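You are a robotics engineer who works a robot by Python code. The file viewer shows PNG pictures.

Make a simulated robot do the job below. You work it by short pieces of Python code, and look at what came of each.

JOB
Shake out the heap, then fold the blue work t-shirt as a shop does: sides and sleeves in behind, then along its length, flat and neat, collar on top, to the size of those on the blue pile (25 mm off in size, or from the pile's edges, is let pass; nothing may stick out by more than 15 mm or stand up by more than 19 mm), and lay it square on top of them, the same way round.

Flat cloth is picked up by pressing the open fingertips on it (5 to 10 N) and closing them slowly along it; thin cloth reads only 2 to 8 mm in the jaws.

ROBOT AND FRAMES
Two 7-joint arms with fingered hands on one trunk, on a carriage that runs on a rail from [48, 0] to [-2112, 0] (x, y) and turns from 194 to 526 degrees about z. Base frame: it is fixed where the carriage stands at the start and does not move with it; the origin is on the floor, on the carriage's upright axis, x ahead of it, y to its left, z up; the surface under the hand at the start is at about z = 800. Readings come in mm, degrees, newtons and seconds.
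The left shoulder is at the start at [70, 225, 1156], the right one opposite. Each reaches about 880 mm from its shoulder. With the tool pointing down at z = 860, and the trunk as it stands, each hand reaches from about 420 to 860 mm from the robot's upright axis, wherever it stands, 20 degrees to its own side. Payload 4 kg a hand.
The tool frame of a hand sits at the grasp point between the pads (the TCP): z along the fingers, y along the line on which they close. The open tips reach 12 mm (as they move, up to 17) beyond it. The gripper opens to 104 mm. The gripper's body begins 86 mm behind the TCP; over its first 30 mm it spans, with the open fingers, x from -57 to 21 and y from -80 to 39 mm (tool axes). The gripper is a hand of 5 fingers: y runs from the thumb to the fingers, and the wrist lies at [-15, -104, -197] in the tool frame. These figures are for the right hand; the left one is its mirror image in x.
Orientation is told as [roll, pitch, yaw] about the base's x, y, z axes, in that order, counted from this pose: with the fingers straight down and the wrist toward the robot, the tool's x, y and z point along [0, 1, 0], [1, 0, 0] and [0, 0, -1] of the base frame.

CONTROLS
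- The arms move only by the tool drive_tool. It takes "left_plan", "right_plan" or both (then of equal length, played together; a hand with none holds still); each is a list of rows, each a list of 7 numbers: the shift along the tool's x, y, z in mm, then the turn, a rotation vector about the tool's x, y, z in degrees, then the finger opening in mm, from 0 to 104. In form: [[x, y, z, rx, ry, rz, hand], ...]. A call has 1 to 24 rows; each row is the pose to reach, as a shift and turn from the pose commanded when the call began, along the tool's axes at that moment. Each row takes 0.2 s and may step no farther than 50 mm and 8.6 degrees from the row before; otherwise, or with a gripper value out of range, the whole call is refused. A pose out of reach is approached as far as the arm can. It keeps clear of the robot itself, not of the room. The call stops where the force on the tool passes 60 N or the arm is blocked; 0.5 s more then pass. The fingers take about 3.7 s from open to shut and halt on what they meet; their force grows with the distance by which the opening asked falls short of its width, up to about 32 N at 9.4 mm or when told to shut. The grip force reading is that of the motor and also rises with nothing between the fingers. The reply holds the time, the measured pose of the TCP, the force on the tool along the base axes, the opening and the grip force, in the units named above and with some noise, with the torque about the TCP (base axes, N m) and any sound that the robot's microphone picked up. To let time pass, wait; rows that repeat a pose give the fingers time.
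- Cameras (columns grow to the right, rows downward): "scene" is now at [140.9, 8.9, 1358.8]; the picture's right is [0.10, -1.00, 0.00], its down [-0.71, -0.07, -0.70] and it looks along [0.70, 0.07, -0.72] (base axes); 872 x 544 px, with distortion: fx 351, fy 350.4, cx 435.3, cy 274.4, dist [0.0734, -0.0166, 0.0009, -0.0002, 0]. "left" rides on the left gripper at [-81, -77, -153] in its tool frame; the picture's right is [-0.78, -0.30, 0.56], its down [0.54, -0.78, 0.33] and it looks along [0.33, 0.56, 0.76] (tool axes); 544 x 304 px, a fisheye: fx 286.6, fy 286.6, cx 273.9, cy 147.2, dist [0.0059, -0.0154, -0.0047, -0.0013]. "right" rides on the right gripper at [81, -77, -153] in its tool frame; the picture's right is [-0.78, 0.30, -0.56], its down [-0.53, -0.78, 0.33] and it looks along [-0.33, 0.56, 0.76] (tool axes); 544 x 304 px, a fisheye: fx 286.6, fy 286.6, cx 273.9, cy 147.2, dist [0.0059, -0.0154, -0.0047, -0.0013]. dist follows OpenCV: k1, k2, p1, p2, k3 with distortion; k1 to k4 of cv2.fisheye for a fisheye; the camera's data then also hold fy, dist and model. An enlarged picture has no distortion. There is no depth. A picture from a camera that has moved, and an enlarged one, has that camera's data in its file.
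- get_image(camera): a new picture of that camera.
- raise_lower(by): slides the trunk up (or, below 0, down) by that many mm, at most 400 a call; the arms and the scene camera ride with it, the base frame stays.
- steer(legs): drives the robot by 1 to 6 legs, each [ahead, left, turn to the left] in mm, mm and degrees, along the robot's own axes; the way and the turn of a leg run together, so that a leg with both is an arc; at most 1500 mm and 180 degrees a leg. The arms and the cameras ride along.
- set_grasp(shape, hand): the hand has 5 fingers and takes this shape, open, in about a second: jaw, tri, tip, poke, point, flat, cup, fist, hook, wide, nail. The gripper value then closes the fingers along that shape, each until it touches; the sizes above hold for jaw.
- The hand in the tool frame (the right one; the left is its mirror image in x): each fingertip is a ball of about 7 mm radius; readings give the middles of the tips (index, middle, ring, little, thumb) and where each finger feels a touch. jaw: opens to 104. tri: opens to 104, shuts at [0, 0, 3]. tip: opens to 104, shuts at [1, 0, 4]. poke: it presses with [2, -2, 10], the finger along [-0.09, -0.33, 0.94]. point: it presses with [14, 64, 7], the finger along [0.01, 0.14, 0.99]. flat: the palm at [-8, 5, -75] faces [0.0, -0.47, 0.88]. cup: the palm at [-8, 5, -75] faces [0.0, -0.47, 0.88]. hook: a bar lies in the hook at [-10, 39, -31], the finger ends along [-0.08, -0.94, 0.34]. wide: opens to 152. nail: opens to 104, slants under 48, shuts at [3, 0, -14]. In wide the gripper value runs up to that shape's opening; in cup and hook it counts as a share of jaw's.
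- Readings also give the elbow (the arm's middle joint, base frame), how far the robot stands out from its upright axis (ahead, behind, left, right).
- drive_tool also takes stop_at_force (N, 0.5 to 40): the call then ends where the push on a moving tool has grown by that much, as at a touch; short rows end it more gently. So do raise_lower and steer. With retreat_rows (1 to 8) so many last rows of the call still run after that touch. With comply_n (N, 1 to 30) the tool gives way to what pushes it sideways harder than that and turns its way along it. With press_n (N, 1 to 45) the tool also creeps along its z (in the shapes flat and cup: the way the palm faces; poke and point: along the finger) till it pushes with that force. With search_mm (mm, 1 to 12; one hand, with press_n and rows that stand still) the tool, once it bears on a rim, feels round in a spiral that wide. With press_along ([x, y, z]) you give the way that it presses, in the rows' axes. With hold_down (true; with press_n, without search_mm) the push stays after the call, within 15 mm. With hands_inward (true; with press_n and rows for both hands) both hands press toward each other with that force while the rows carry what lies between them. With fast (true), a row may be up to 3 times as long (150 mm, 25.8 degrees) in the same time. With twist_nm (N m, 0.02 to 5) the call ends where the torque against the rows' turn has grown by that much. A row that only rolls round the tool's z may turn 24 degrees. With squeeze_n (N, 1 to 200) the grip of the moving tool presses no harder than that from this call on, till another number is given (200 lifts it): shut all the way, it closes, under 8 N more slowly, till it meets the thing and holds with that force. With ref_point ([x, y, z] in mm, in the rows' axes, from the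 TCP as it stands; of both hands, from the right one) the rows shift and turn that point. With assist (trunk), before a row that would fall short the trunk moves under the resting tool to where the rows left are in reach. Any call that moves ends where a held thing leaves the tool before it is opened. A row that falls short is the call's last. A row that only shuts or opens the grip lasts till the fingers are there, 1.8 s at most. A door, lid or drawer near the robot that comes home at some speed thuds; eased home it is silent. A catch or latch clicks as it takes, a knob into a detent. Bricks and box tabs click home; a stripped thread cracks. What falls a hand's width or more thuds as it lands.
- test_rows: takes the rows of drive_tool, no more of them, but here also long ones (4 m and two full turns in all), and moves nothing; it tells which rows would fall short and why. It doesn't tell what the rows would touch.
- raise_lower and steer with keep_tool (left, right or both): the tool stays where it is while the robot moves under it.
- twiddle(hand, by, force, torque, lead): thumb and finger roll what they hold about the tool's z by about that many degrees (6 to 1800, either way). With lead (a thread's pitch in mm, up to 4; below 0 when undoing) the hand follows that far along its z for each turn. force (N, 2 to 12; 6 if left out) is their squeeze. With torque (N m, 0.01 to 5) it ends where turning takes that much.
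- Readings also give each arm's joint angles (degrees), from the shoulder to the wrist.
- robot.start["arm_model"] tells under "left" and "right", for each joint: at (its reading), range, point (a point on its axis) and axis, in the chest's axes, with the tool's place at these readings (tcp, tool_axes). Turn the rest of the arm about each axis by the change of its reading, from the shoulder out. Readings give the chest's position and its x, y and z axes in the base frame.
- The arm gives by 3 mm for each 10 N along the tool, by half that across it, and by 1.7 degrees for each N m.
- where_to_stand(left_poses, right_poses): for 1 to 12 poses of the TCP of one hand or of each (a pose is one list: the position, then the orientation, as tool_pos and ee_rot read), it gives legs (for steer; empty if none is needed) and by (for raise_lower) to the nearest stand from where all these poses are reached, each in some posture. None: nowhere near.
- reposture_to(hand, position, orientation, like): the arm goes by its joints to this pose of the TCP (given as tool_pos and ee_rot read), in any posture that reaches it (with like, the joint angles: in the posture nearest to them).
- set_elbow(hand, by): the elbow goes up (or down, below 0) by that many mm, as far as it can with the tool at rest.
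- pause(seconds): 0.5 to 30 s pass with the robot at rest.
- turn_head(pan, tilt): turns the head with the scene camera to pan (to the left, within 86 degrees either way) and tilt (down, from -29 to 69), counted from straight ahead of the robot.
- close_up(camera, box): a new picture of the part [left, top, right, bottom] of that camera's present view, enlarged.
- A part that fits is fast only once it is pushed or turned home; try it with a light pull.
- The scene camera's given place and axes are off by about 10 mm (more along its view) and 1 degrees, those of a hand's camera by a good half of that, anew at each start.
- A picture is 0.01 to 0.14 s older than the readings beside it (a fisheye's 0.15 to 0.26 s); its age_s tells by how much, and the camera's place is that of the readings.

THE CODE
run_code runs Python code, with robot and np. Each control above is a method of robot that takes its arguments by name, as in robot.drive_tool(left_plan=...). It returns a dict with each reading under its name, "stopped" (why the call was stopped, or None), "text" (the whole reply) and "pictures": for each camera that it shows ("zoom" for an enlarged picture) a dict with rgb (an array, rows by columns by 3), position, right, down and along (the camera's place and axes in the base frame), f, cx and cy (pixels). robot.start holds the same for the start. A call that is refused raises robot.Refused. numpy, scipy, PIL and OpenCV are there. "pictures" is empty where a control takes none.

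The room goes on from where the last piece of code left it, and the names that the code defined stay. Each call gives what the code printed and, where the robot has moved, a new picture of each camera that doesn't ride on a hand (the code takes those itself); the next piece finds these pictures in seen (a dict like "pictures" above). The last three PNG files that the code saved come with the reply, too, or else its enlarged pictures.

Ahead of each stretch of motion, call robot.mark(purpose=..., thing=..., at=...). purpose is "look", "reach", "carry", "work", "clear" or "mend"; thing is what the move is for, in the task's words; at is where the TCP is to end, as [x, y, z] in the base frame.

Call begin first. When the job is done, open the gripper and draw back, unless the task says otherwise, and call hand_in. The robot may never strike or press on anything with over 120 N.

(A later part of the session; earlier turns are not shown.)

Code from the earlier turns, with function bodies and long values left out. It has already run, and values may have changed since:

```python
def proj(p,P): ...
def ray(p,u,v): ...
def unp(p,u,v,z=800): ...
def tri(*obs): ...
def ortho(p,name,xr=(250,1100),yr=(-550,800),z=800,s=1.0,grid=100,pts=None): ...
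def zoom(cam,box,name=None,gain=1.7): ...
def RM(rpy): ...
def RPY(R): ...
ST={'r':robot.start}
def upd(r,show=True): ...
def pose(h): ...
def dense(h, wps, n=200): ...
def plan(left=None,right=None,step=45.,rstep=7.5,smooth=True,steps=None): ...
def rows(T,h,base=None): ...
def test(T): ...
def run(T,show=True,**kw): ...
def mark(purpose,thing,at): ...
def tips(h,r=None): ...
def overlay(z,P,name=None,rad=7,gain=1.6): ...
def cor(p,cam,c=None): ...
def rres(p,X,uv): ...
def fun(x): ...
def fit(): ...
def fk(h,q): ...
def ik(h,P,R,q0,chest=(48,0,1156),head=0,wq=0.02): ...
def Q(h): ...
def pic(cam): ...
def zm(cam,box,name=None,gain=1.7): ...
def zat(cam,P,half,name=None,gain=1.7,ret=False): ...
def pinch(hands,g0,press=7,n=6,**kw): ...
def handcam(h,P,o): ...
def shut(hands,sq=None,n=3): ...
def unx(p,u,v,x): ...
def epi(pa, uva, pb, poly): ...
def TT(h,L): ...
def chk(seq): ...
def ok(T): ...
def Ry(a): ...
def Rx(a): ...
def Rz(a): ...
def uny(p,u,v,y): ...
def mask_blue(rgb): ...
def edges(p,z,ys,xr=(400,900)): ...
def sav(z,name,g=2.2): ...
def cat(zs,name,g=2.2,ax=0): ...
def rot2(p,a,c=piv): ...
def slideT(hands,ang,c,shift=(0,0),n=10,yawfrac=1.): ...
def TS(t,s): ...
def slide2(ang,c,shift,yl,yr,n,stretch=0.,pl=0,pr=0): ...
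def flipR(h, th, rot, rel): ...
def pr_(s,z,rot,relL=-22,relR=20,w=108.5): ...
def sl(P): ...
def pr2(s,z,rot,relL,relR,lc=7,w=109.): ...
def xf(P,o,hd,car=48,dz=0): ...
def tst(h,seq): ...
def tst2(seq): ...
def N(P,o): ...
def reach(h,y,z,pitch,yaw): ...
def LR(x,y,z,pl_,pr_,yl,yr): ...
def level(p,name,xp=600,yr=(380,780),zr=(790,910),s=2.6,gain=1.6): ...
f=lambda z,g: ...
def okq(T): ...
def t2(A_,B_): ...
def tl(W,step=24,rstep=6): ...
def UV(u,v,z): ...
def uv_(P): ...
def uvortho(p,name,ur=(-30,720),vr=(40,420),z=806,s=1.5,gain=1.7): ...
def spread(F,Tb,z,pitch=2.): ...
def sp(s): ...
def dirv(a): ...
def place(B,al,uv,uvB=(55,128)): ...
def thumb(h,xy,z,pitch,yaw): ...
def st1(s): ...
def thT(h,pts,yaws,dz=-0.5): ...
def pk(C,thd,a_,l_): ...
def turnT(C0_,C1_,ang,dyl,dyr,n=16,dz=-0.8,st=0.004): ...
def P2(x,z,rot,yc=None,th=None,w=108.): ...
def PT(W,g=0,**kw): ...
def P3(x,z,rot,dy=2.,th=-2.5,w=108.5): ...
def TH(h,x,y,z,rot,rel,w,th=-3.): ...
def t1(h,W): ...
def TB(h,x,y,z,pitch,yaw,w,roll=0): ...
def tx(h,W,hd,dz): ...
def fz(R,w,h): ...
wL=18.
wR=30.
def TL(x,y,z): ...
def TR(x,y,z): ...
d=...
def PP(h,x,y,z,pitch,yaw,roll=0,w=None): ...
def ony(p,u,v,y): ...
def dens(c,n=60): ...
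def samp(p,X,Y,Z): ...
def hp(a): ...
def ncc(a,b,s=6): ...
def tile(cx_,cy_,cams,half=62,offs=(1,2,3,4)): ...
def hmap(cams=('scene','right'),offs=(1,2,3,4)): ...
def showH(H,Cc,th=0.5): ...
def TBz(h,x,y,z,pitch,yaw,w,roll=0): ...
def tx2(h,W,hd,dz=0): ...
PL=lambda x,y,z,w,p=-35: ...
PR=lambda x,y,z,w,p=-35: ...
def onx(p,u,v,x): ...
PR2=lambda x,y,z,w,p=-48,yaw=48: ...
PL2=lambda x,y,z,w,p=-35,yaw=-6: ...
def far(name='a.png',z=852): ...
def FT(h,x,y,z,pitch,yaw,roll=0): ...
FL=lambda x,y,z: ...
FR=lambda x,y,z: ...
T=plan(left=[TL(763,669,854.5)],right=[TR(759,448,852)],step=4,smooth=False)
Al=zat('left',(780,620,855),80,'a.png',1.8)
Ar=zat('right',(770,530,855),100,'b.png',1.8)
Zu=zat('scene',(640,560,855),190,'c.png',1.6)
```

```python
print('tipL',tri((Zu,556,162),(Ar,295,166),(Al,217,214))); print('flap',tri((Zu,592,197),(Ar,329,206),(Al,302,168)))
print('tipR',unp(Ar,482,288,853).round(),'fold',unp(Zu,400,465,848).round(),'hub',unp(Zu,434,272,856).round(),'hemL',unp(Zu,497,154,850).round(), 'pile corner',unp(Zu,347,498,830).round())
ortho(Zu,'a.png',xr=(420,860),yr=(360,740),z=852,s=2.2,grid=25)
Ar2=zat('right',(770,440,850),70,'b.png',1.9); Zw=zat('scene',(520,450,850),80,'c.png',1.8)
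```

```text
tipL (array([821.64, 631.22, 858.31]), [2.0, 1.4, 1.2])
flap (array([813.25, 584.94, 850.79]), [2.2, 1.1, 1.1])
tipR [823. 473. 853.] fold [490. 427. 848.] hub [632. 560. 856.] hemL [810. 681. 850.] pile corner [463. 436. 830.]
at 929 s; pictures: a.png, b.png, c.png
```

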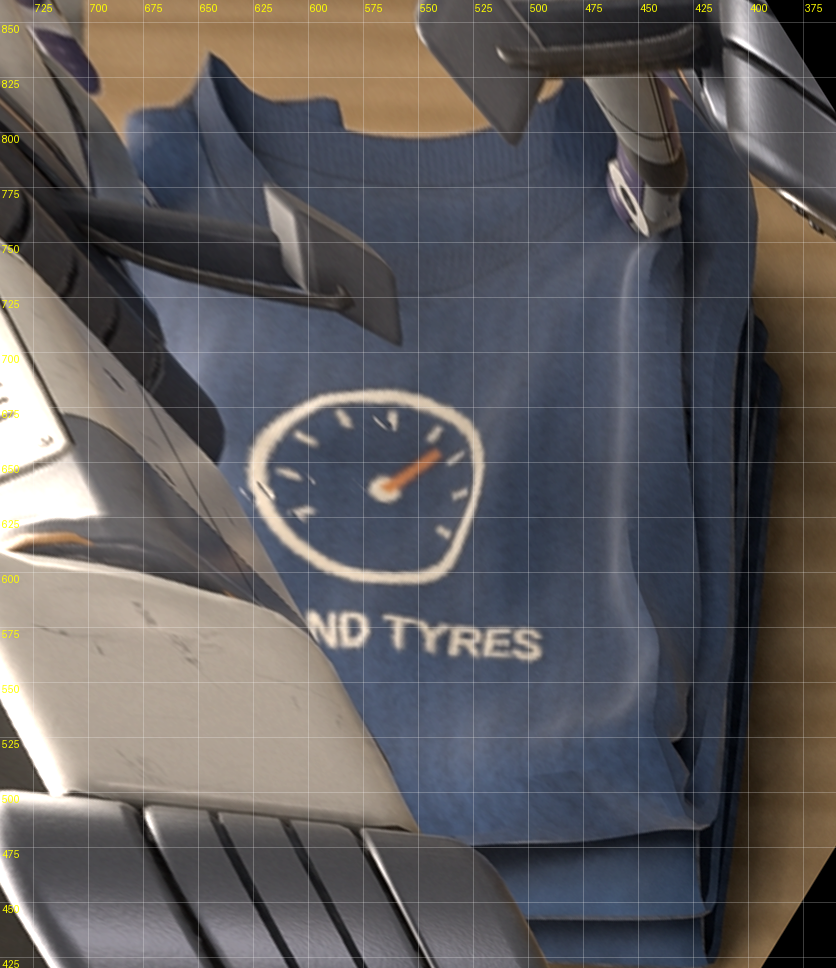

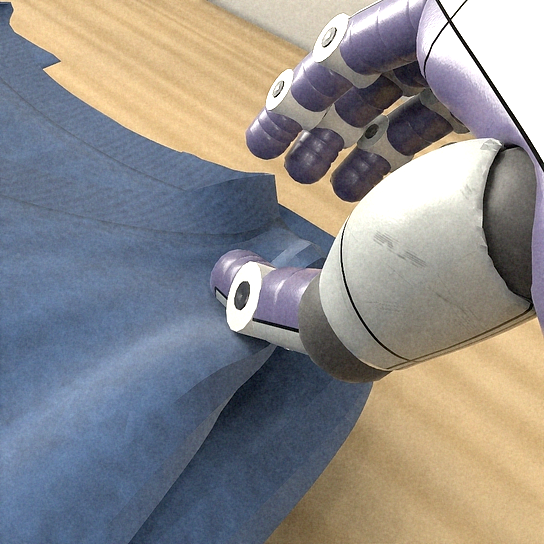

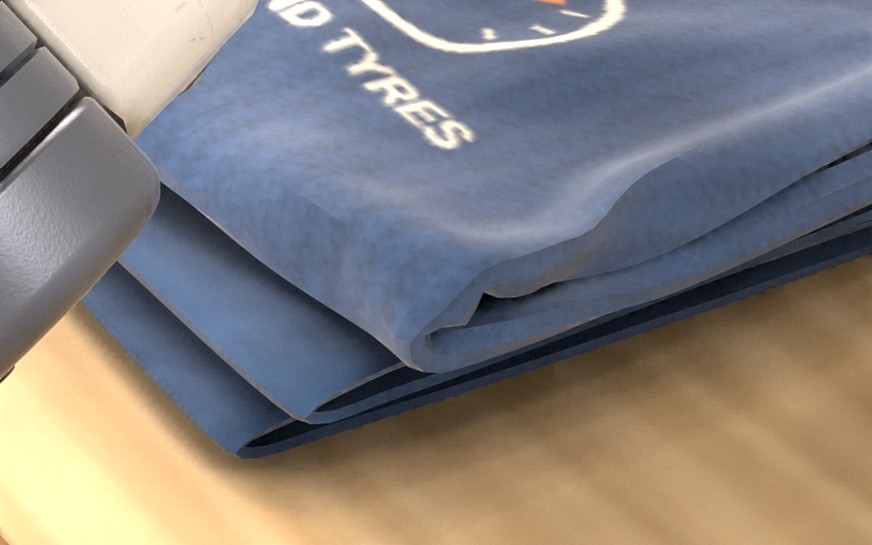

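```python
mark('mend','blue work t-shirt',TL(744,669,856)[0])
T=plan(left=[TL(743,670,854.5)],right=[TR(738,461,852)],step=3,smooth=False)
r=run(T,press_n=7,press_along=d.tolist())
print(tips('left')[4],tips('right')[4])
Zu=zat('scene',(640,560,855),190,'c.png',1.6)
ortho(Zu,'a.png',xr=(420,860),yr=(360,740),z=852,s=2.2,grid=25)
Ar=zat('right',(760,530,855),100,'b.png',1.8)
```

```text
!! err 25.2 time: 929.8
left_tool_pos: [772.4, 668.9, 867.9]
left_ee_rot: [21.3, -41.0, 8.1]
left_wrist_force: [-3.3, -0.5, 6.3]
left_moment: [-0.01, 0.05, -0.02]
left_gripper_width: 17.1
left_grasp_force: 0.1
left_shape: jaw
left_fingertips: [[-5.7, 15.8, 3.6], [10.9, 16.6, 4.2], [27.0, 17.0, 0.2], [42.5, 18.8, -12.2], [0.3, -16.9, 3.0]]
left_joint angles: [86.6, 8.0, 144.0, 7.0, -58.9, -9.0, -101.7]
left_el
t 929.8 stopped: None
  left [772.4, 668.9, 867.9] [21.3, -41.0, 8.1] F [-3.3, -0.5, 6.3] w 17.1 g 0.1 q [86.6, 8.0, 144.0, 7.0, -58.9, -9.0, -101.7] el [312.0, 415.0, 974.0]
  right [776.1, 454.5, 868.6] [24.7, -35.9, 25.1] F [-3.4, -0.2, 8.3] w 30.8 g 0.1 q [83.2, -17.0, -85.0, 14.1, 41.4, -12.2, 61.9] el [444.0, 47.0, 974.0]
[761.32 668.71 854.79] [760.25 447.73 853.34]
at 930 s; pictures: scene, c.png, a.png, b.png
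```

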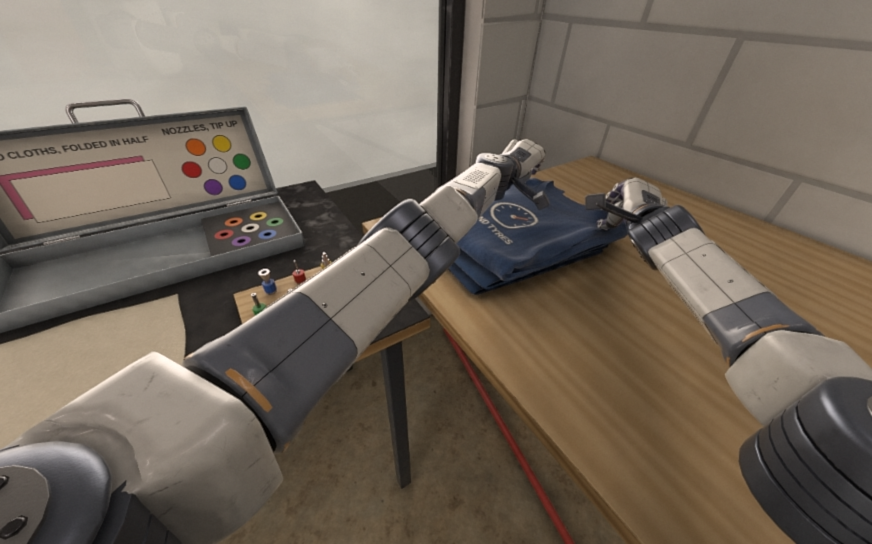

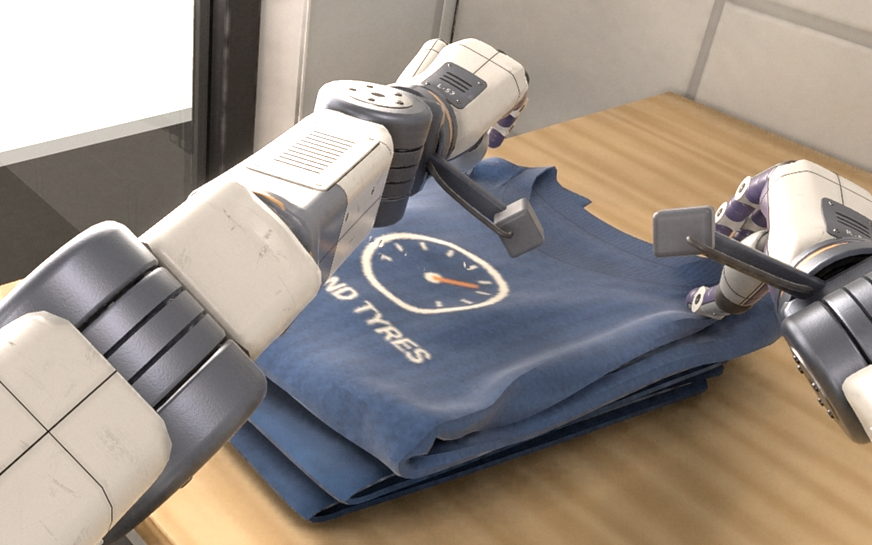

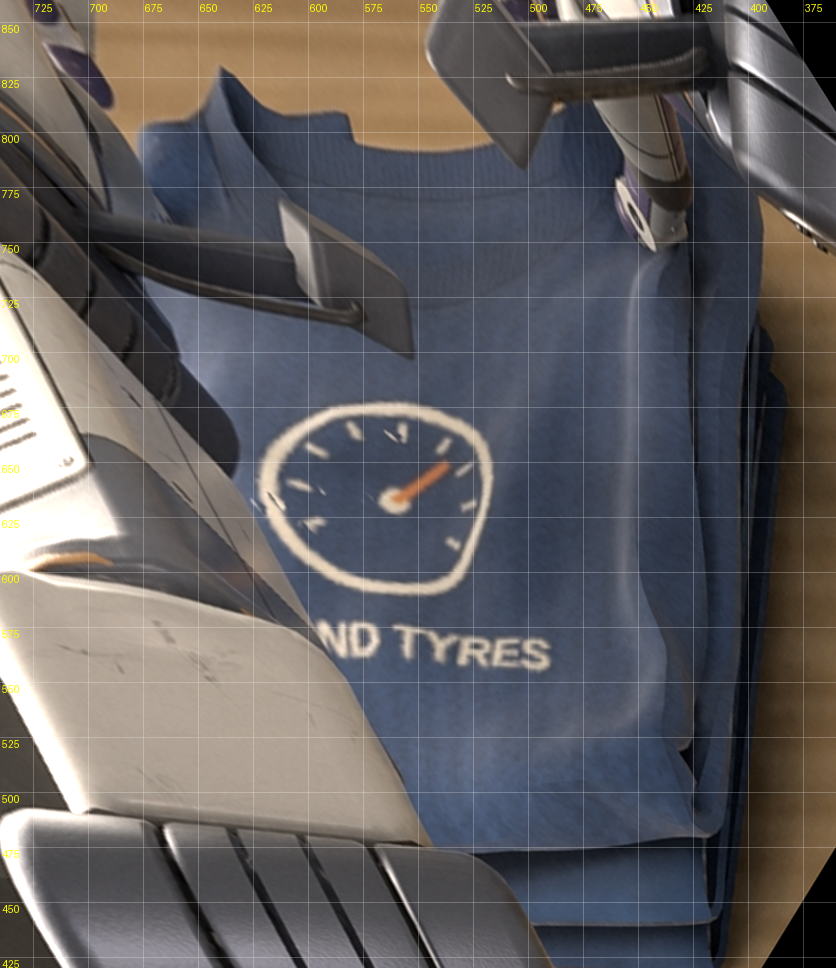

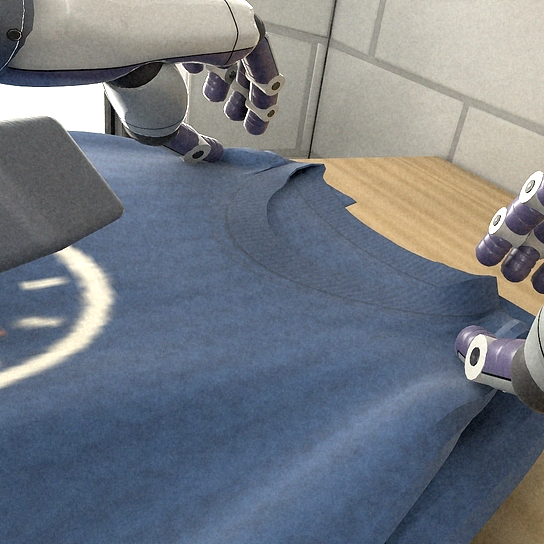

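```python
t=r['text']; print(t[t.find('trunk travel'):])
print(t1('left',[TL(743,670,854.5)]),'|',t1('right',[TR(738,461,852)]))
```

```text
trunk travel left (down, up): [-502.0, 438.0]
robot x, y, heading: [47.5, -0.1, 22.2]
stands out: [950.0, 2250.0, 1010.0, 290.0]
chest position: [42.3, -1.4, 1010.0]
chest axes: [[0.9267, 0.3757, 0.0036], [-0.3757, 0.9267, 0.0005], [-0.0031, -0.0018, 1.0]]
head pan, tilt: [35.9, 40.0]
every row is in reach | every row is in reach
at 930 s; pictures: scene
```

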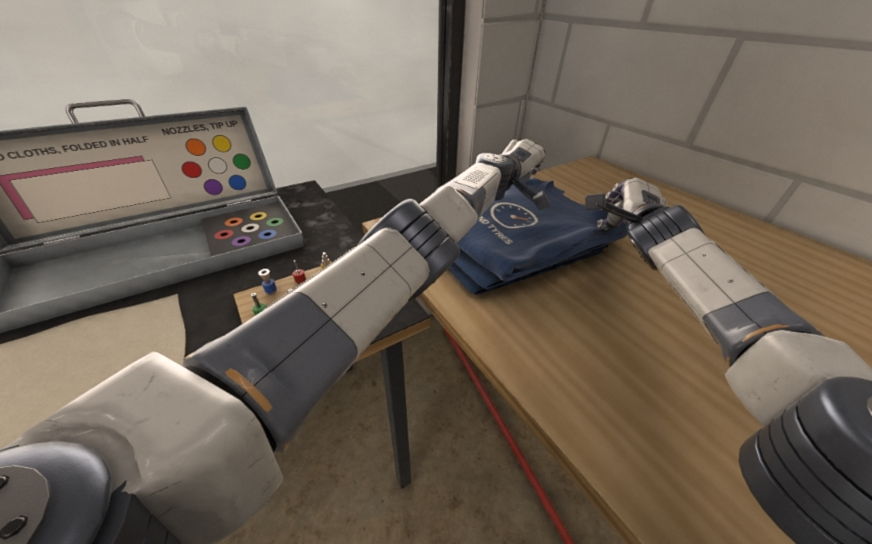

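```python
print([k for k in r if k not in ST['r'] or 'note' in k or 'short' in k]); print([l for l in r['text'].split('\n') if ':' not in l[:45]])
P,R=pose('left'); Pr,Rr=pose('right')
T=plan(left=[(P+[-20,1,0],R,wL)],right=[(Pr+[-24,13,0],Rr,wR)],step=3,smooth=False)
r=run(T); print(tips('left')[4],tips('right')[4])
Zu=zat('scene',(640,560,855),190,'c.png',1.6)
ortho(Zu,'a.png',xr=(420,860),yr=(360,740),z=852,s=2.2,grid=25)
Ar=zat('right',(760,530,855),100,'b.png',1.8)
```

```text
[]
['left hand out of reach, approached as far as the arm can: row 1 (row 1: the arm is stretched; short by 1.0 mm and 0.0 degrees)', "left joints allow a turn about the tool's z of: [0.0, 0.0]", "right joints allow a turn about the tool's z of: [10.0, 0.0]"]
t 933.0 stopped: None
  left [755.1, 668.6, 866.6] [21.3, -41.2, 7.9] F [3.8, -0.1, 6.5] w 20.4 g 0.0 q [93.5, -1.6, 127.2, 32.7, -20.3, -22.4, -124.7] el [339.0, 369.0, 1015.0]
  right [757.7, 463.4, 867.1] [24.3, -36.1, 24.9] F [5.2, -0.7, 8.2] w 31.1 g 0.1 q [82.9, -13.2, -85.4, 25.9, 24.1, -19.2, 79.6] el [458.0, 30.0, 967.0]
[744.21 666.94 854.89] [741.39 458.31 852.48]
at 934 s; pictures: scene, c.png, a.png, b.png
```

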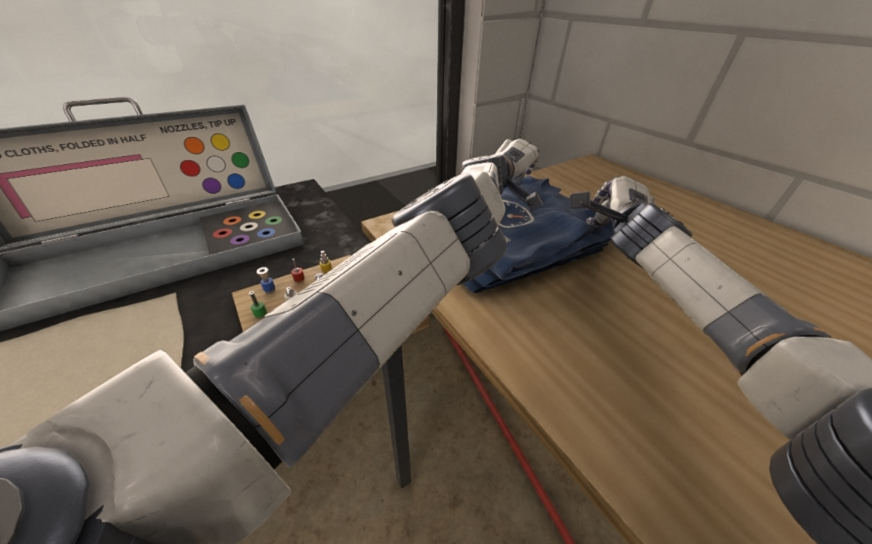

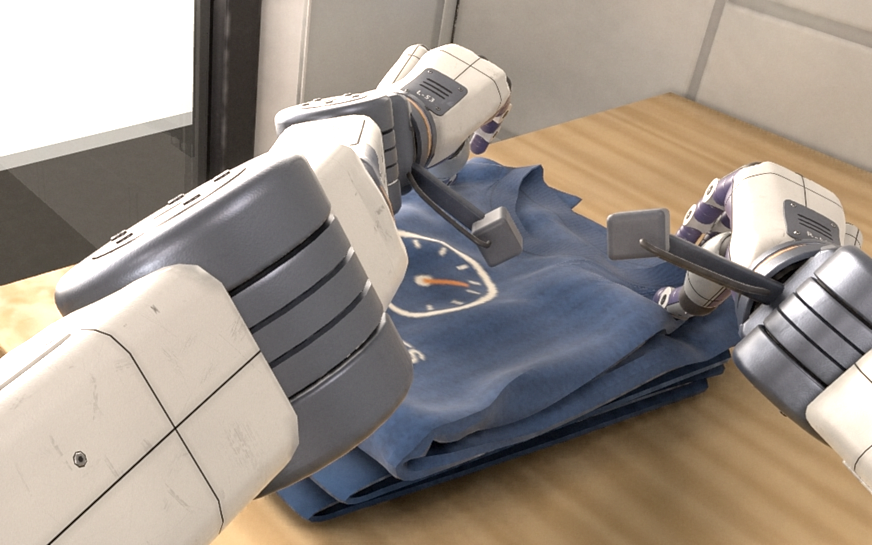

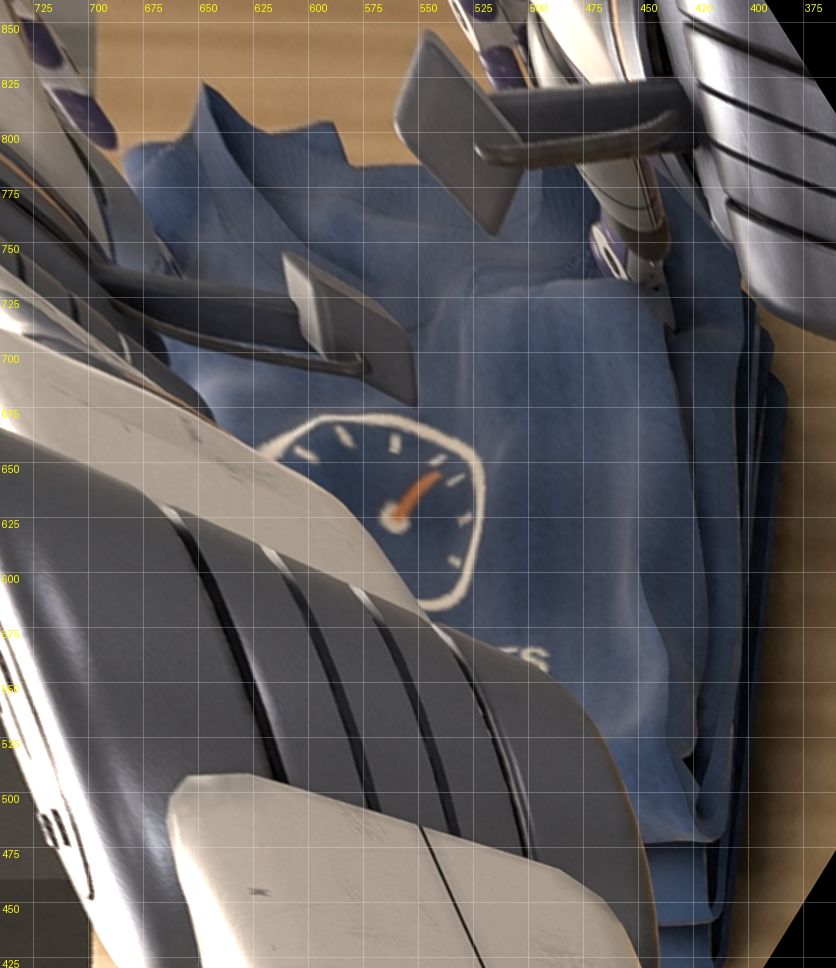

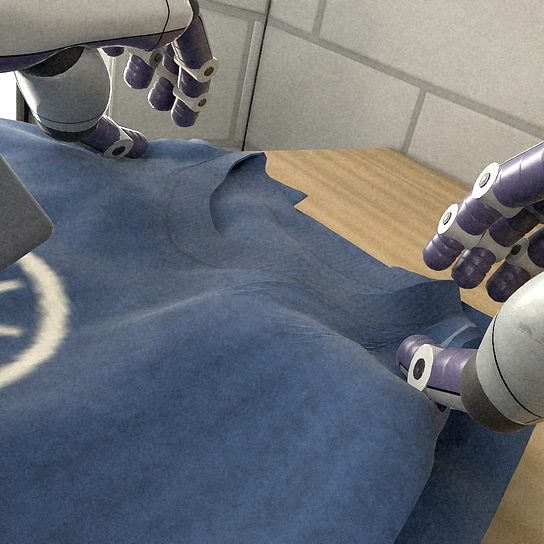

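```python
P,R=pose('left'); Pr,Rr=pose('right')
mark('clear','blue work t-shirt',(520,690,1030))
run(plan(left=[(P+[2,0,32],R,wL)],right=[(Pr+[2,0,32],Rr,wR)],step=9,smooth=False),False)
upd(robot.raise_lower(by=145),False)
T=plan(left=[((530,690,1035),(0,-13,10),30)],right=[((670,320,985),(0,-23,56),30)],step=42,rstep=7.5)
if ok(T): run(T)
Zt=zat('scene',(630,560,855),200,'a.png',1.6)
ortho(Zt,'b.png',xr=(420,860),yr=(380,760),z=854,s=2.2,grid=50)
Cr=zat('right',(630,540,855),210,'c.png',1.7)
```

```text
t 939.8 stopped: None
  left [529.3, 690.1, 1036.3] [0.0, -13.2, 9.9] F [0.2, 0.1, -0.3] w 28.6 g 0.1 q [117.2, 3.7, 126.3, 66.9, -78.0, -60.0, -90.5] el [295.0, 386.0, 1296.0]
  right [670.0, 320.0, 985.3] [-0.2, -23.4, 56.2] F [0.5, 0.9, -0.6] w 31.4 g 0.0 q [93.0, 19.3, -99.1, 81.9, 47.3, -34.5, 55.7] el [533.0, -146.0, 1166.0]
at 940 s; pictures: scene, a.png, b.png, c.png
```

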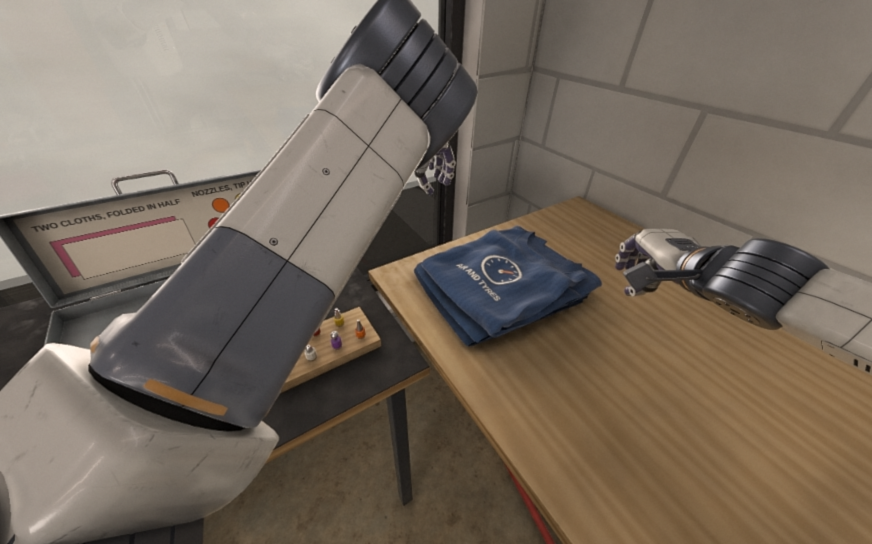

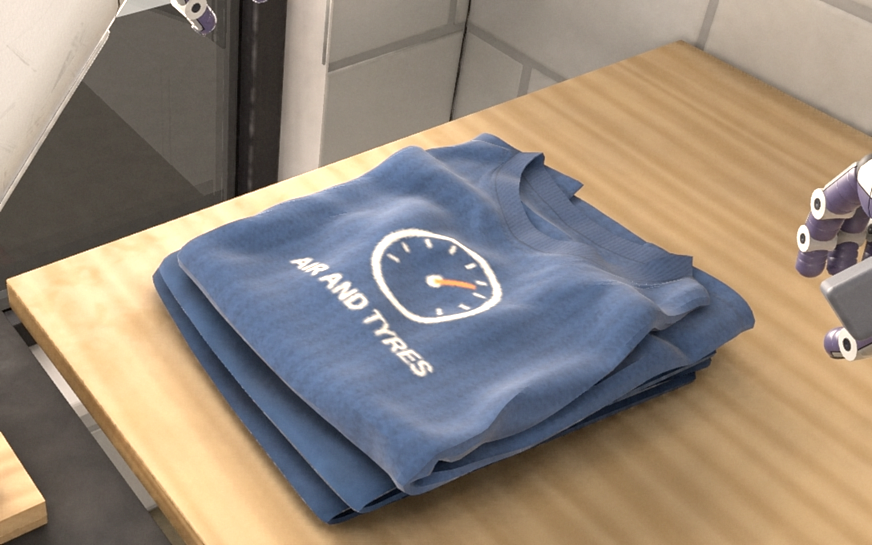

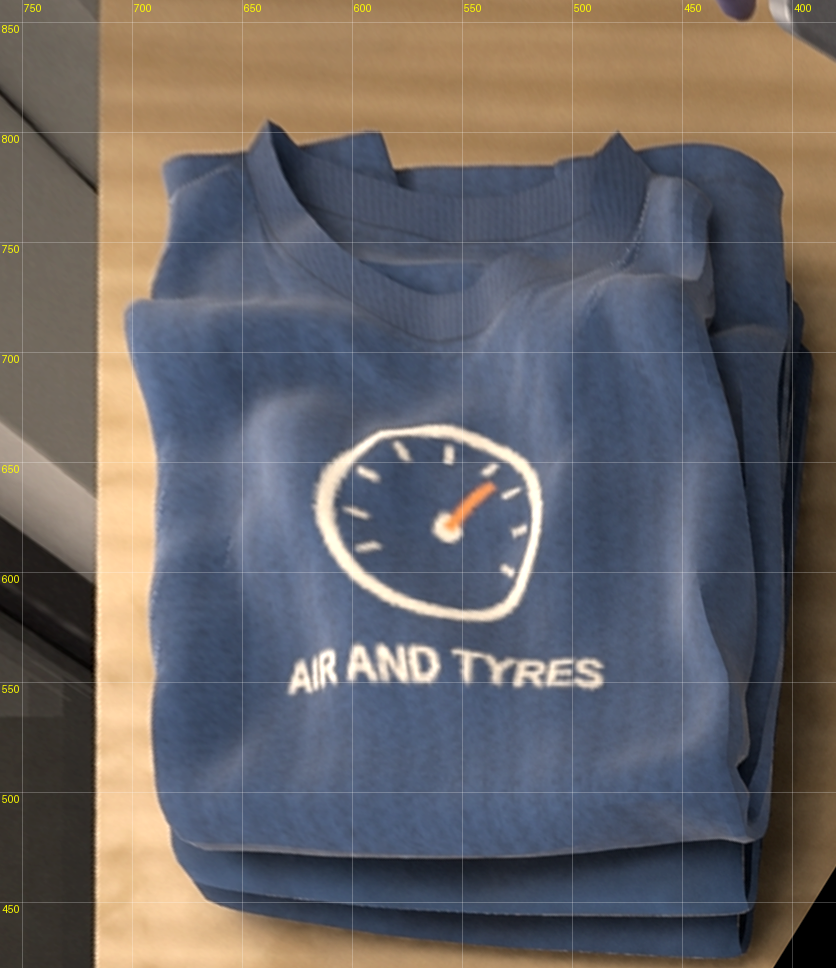

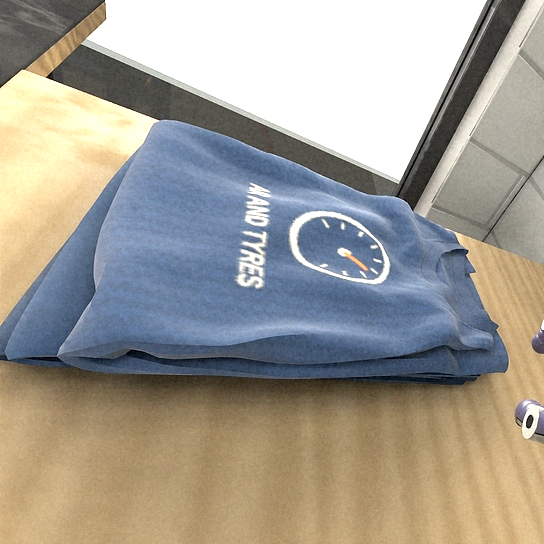

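```python
DL=lambda x,y,z: TBz('left',x,y,z,-22,6,56)
DR=lambda x,y,z: TBz('right',x,y,z,-22,52,56)
WL=[DL(532,655,900),DL(532,655,855),DL(484,663,855)]; WR=[DR(532,462,900),DR(532,462,855),DR(484,470,855)]
print(t1('left',WL),'|',t1('right',WR)); ch=np.array(ST['r']['chest position'],float); hd=ST['r']['robot x, y, heading'][2]
chk([(ch,hd,a,b) for a,b in zip(WL,WR)])
for a,b in zip(WL,WR): print((a[0]+a[1]@np.array([-81,-77,-153.])).round(),(b[0]+b[1]@np.array([81,-77,-153.])).round())
print(WL[0][1].T@[0,0,-1.],WR[0][1].T@[0,0,-1.])
El=zat('left',(640,560,855),230,'a.png',1.6)
print('NR',tri((Zt,408,492),(Cr,59,357)),'hemR',tri((Zt,754,326),(Cr,509,372)),'bulgeL',tri((Zt,415,147),(Cr,403,198)),'hub',tri((Zt,435,281),(Cr,343,253)))
```

```text
every row is in reach | every row is in reach
 l q[107, 5, 138, 69, -57, -57, -114] e0 el[312, 398, 1234] wr[393, 656, 1060] r q[84, -13, -98, 58, 34, -45, 70] e0 el[460, 28, 1112] wr[459, 344, 1060]
 l q[101, 6, 140, 66, -54, -57, -118] e0 el[314, 408, 1203] wr[393, 656, 1015] r q[79, -14, -101, 55, 29, -42, 73] e0 el[452, 31, 1086] wr[459, 344, 1015]
 l q[104, 8, 138, 74, -53, -62, -123] e0 el[305, 417, 1216] wr[345, 664, 1015] r q[78, -16, -101, 60, 25, -48, 77] e0 el[444, 40, 1084] wr[411, 352, 1015]
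[ 445.  564. 1029.] [ 409.  436. 1029.]
[445. 564. 984.] [409. 436. 984.]
[397. 572. 984.] [361. 444. 984.]
[ 0.   -0.37  0.93] [ 0.   -0.37  0.93]
NR (array([480.11, 415.35, 853.73]), [0.5, 0.5]) hemR (array([859.01, 444.68, 784.52]), [0.4, 0.4]) bulgeL (array([687.28, 665.15, 882.71]), [1.1, 1.1]) hub (array([615.49, 551.22, 856.48]), [2.3, 2.3])
at 940 s; pictures: scene, a.png
```

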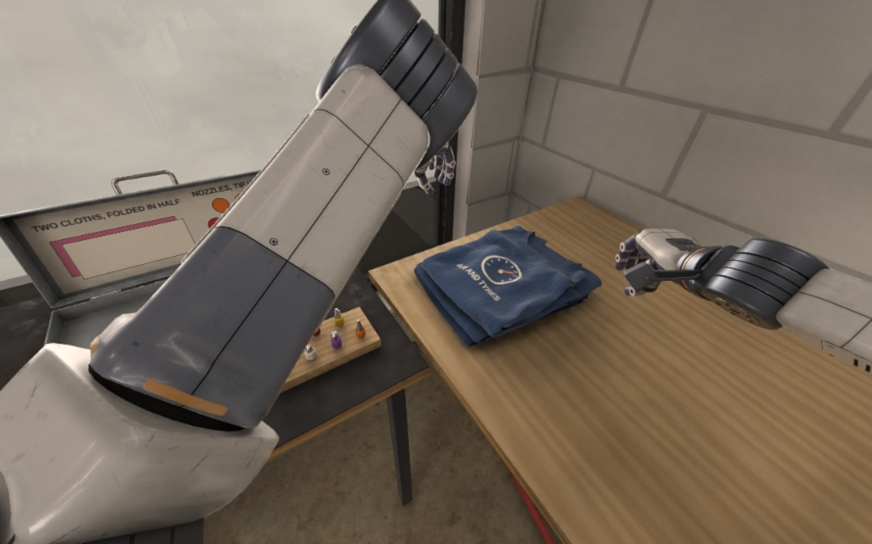

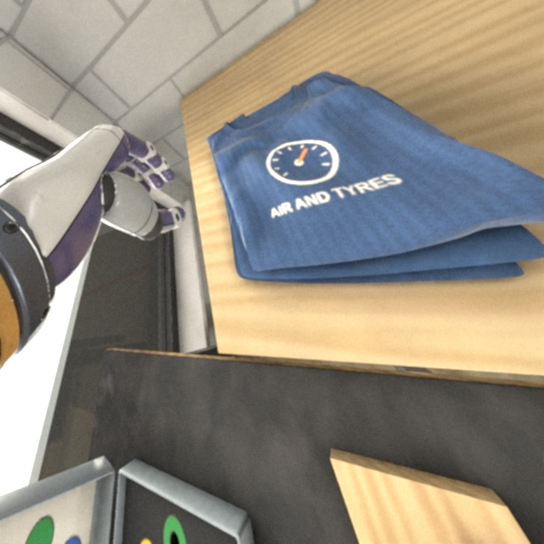

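```python
dD=[0,-0.37,0.93]
WL=[DL(532,648,905),DL(532,648,862)]; WR=[DR(532,456,905),DR(532,456,862)]
T=plan(left=WL,right=WR,steps=[40,14],rstep=7)
if ok(T):
    mark('mend','blue work t-shirt',WL[-1][0]); run(T,False)
    r=upd(robot.drive_tool(left_plan=[[0,0,0,0,0,0,56]]*5,right_plan=[[0,0,0,0,0,0,56]]*5,press_n=7,press_along=dD))
    print(tips('left').round(),tips('right').round())
    Zu=zat('scene',(630,560,855),200,'c.png',1.6); Ar=zat('right',(500,540,855),120,'b.png',1.7); Zf=far()
```

```text
t 944.0 stopped: None
  left [563.5, 651.6, 871.3] [0.2, -21.5, 6.0] F [0.2, 0.2, 5.1] w 54.9 g 0.0 q [100.4, 4.1, 136.6, 67.4, -51.2, -57.9, -116.6] el [322.0, 396.0, 1198.0]
  right [550.8, 481.2, 870.7] [0.2, -21.8, 52.2] F [-0.4, 0.2, 6.7] w 55.2 g 0.0 q [73.7, -12.2, -91.8, 56.7, 24.0, -44.2, 65.7] el [452.0, 21.0, 1059.0]
[[598. 650. 880.]
 [596. 666. 880.]
 [593. 683. 884.]
 [590. 697. 897.]
 [532. 648. 855.]] [[567. 511. 879.]
 [580. 501. 880.]
 [593. 491. 884.]
 [604. 480. 896.]
 [532. 457. 855.]]
at 944 s; pictures: scene, c.png, b.png, a.png
```

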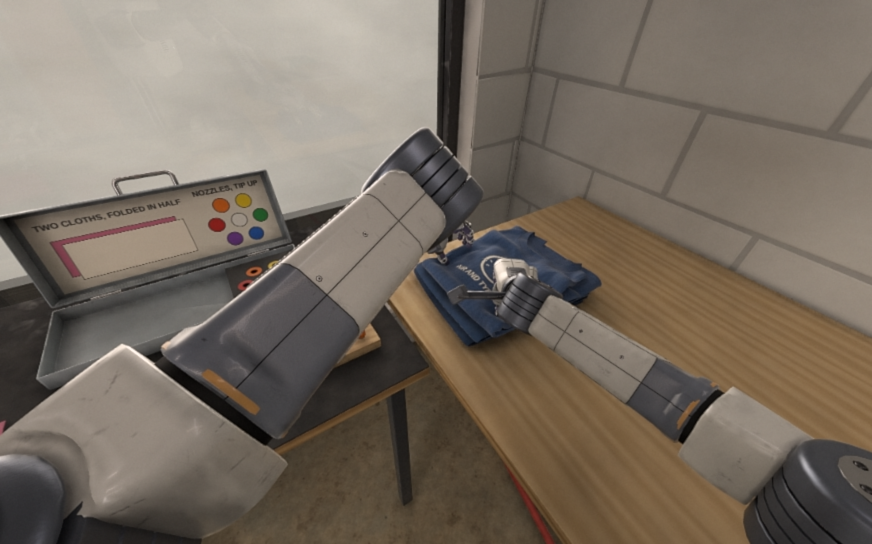

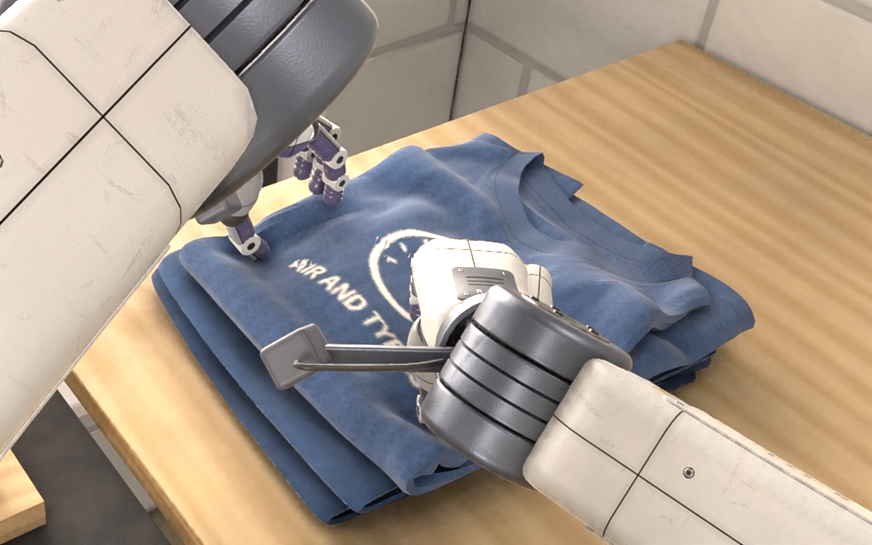

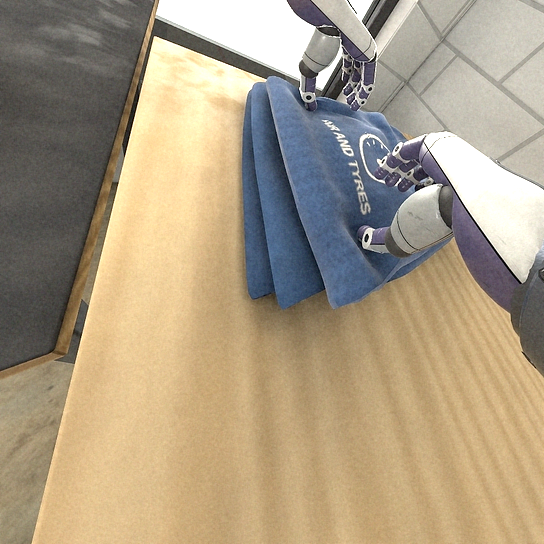

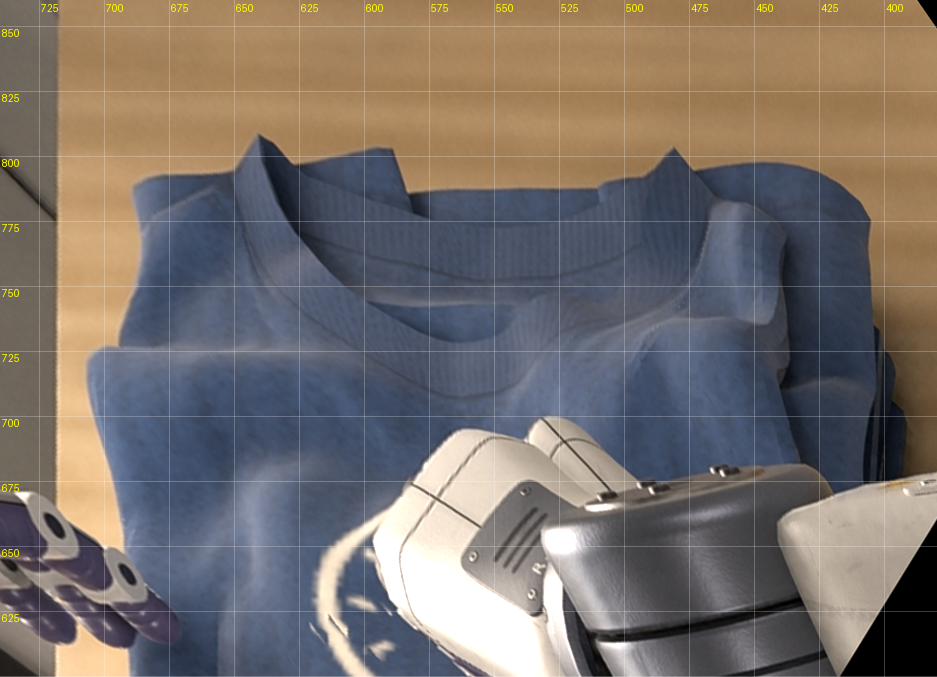

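```python
P,R=pose('left'); Pr,Rr=pose('right')
mark('mend','blue work t-shirt',P+[-24,10,0])
r=run(plan(left=[(P+[-24,10,0],R,56)],right=[(Pr+[-24,12,0],Rr,56)],step=4,smooth=False),press_n=7.5,press_along=dD)
print(tips('left')[4],tips('right')[4])
Zu=zat('scene',(630,560,855),200,'c.png',1.6); Ar=zat('right',(500,540,855),100,'b.png',1.7); Zf=far()
```

```text
t 946.0 stopped: None
  left [543.2, 658.9, 870.6] [0.3, -21.9, 5.8] F [4.5, -1.9, 8.5] w 56.0 g 0.1 q [100.5, 5.4, 135.7, 69.8, -50.6, -61.2, -118.8] el [318.0, 403.0, 1199.0]
  right [531.0, 491.0, 870.4] [-0.2, -21.8, 52.3] F [5.1, -1.0, 7.2] w 56.3 g 0.1 q [73.0, -14.7, -91.6, 56.1, 22.5, -46.2, 66.6] el [442.0, 32.0, 1057.0]
[513.32 654.17 855.11] [510.57 465.2  853.58]
at 947 s; pictures: scene, c.png, b.png, a.png
```

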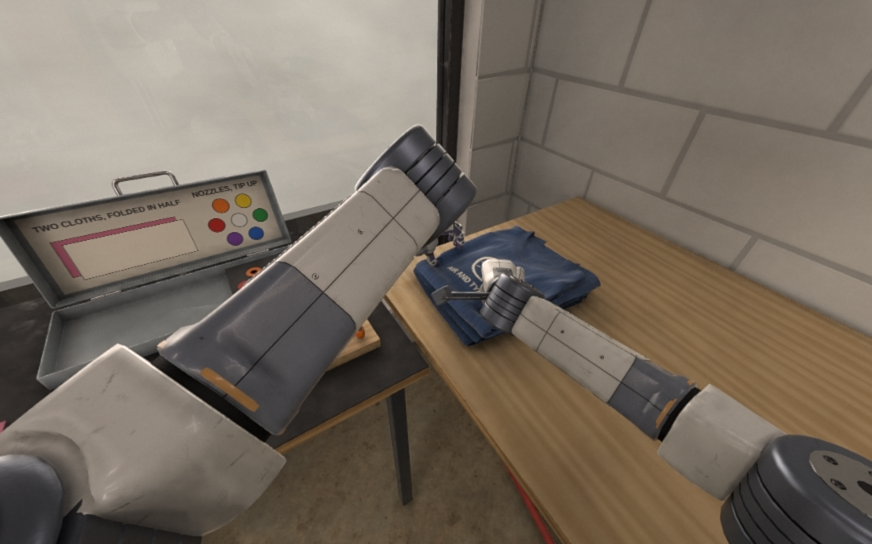

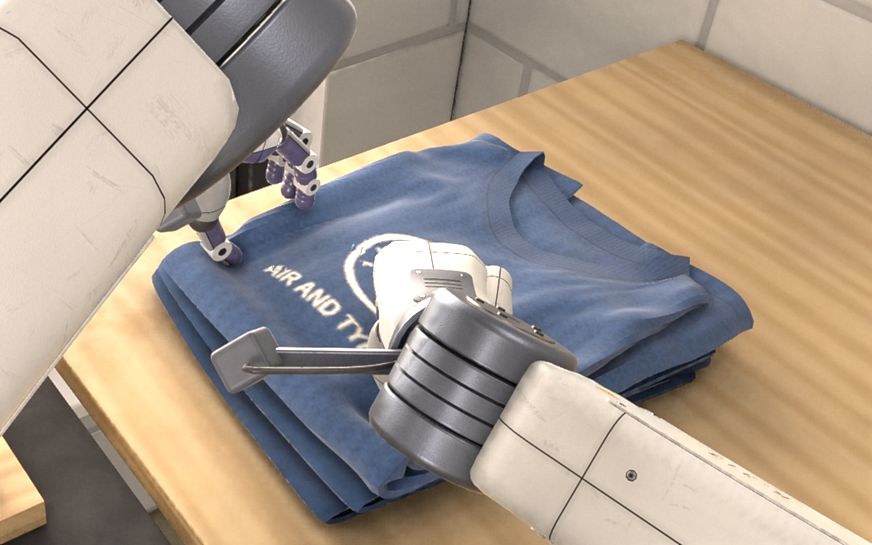

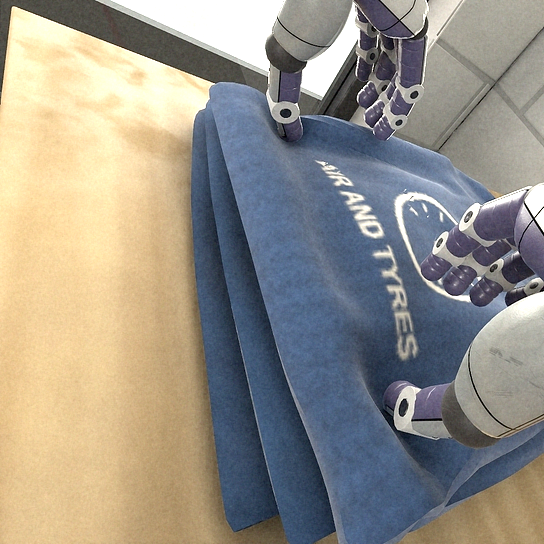

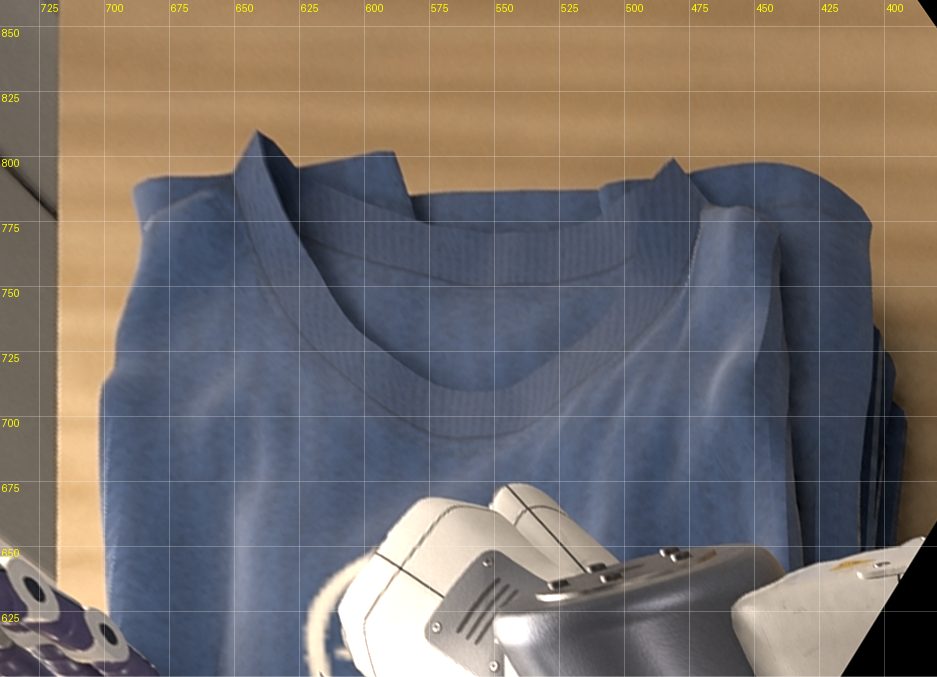

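```python
L1=zat('left',(770,470,850),80,'a.png',1.8); S1=zat('scene',(770,450,850),55,'b.png',1.7); L2=zat('left',(770,640,850),80,'c.png',1.8)
print(L1['position'])
```

```text
[419.14 568.88 980.28]
at 950 s; pictures: a.png, b.png, c.png
```

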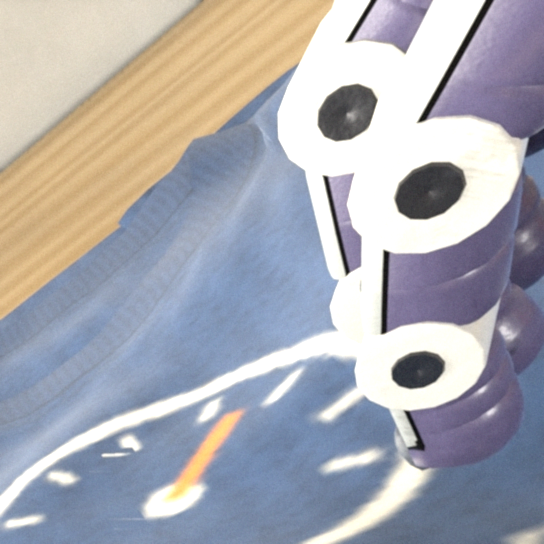

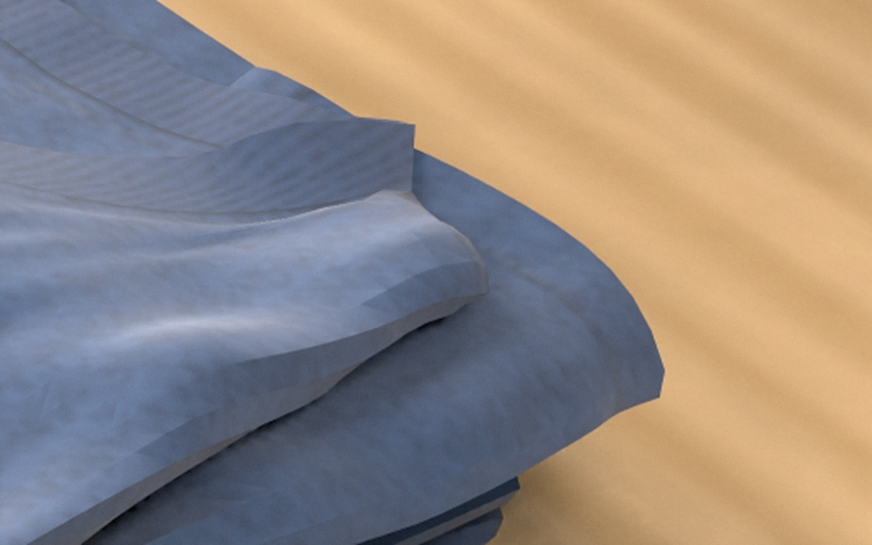

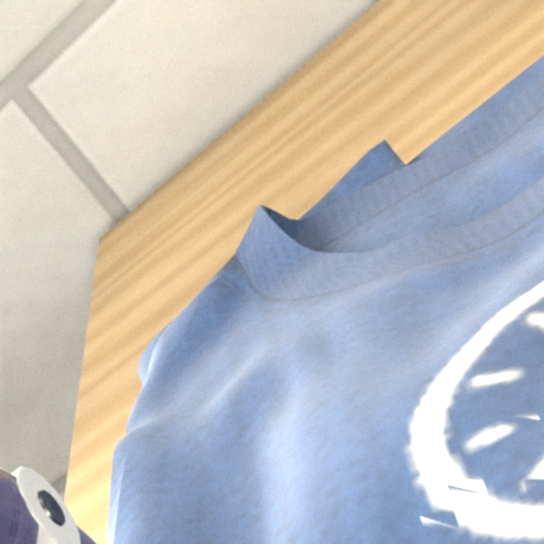

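```python
P,R=pose('left'); Pr,Rr=pose('right')
mark('mend','blue work t-shirt',P+[-28,3,0])
r=run(plan(left=[(P+[-29,3,0],R,56)],right=[(Pr+[-28,4,0],Rr,56)],step=4,smooth=False),press_n=7.5,press_along=dD)
print(tips('left')[4],tips('right')[4])
Zu=zat('scene',(630,560,855),200,'c.png',1.6); Ar=zat('right',(480,540,855),100,'b.png',1.7); Zf=far()
```

```text
t 951.7 stopped: None
  left [514.8, 662.9, 869.6] [0.4, -22.0, 5.7] F [5.3, -0.1, 8.5] w 59.9 g 0.1 q [101.3, 6.0, 134.6, 74.3, -49.8, -65.1, -121.8] el [315.0, 406.0, 1204.0]
  right [502.7, 495.8, 869.8] [-0.2, -21.9, 52.3] F [5.3, 0.5, 8.3] w 55.4 g 0.1 q [71.9, -15.8, -91.5, 59.1, 19.6, -49.9, 69.0] el [436.0, 37.0, 1051.0]
[484.34 660.48 854.46] [483.72 471.22 853.76]
at 953 s; pictures: scene, c.png, b.png, a.png
```

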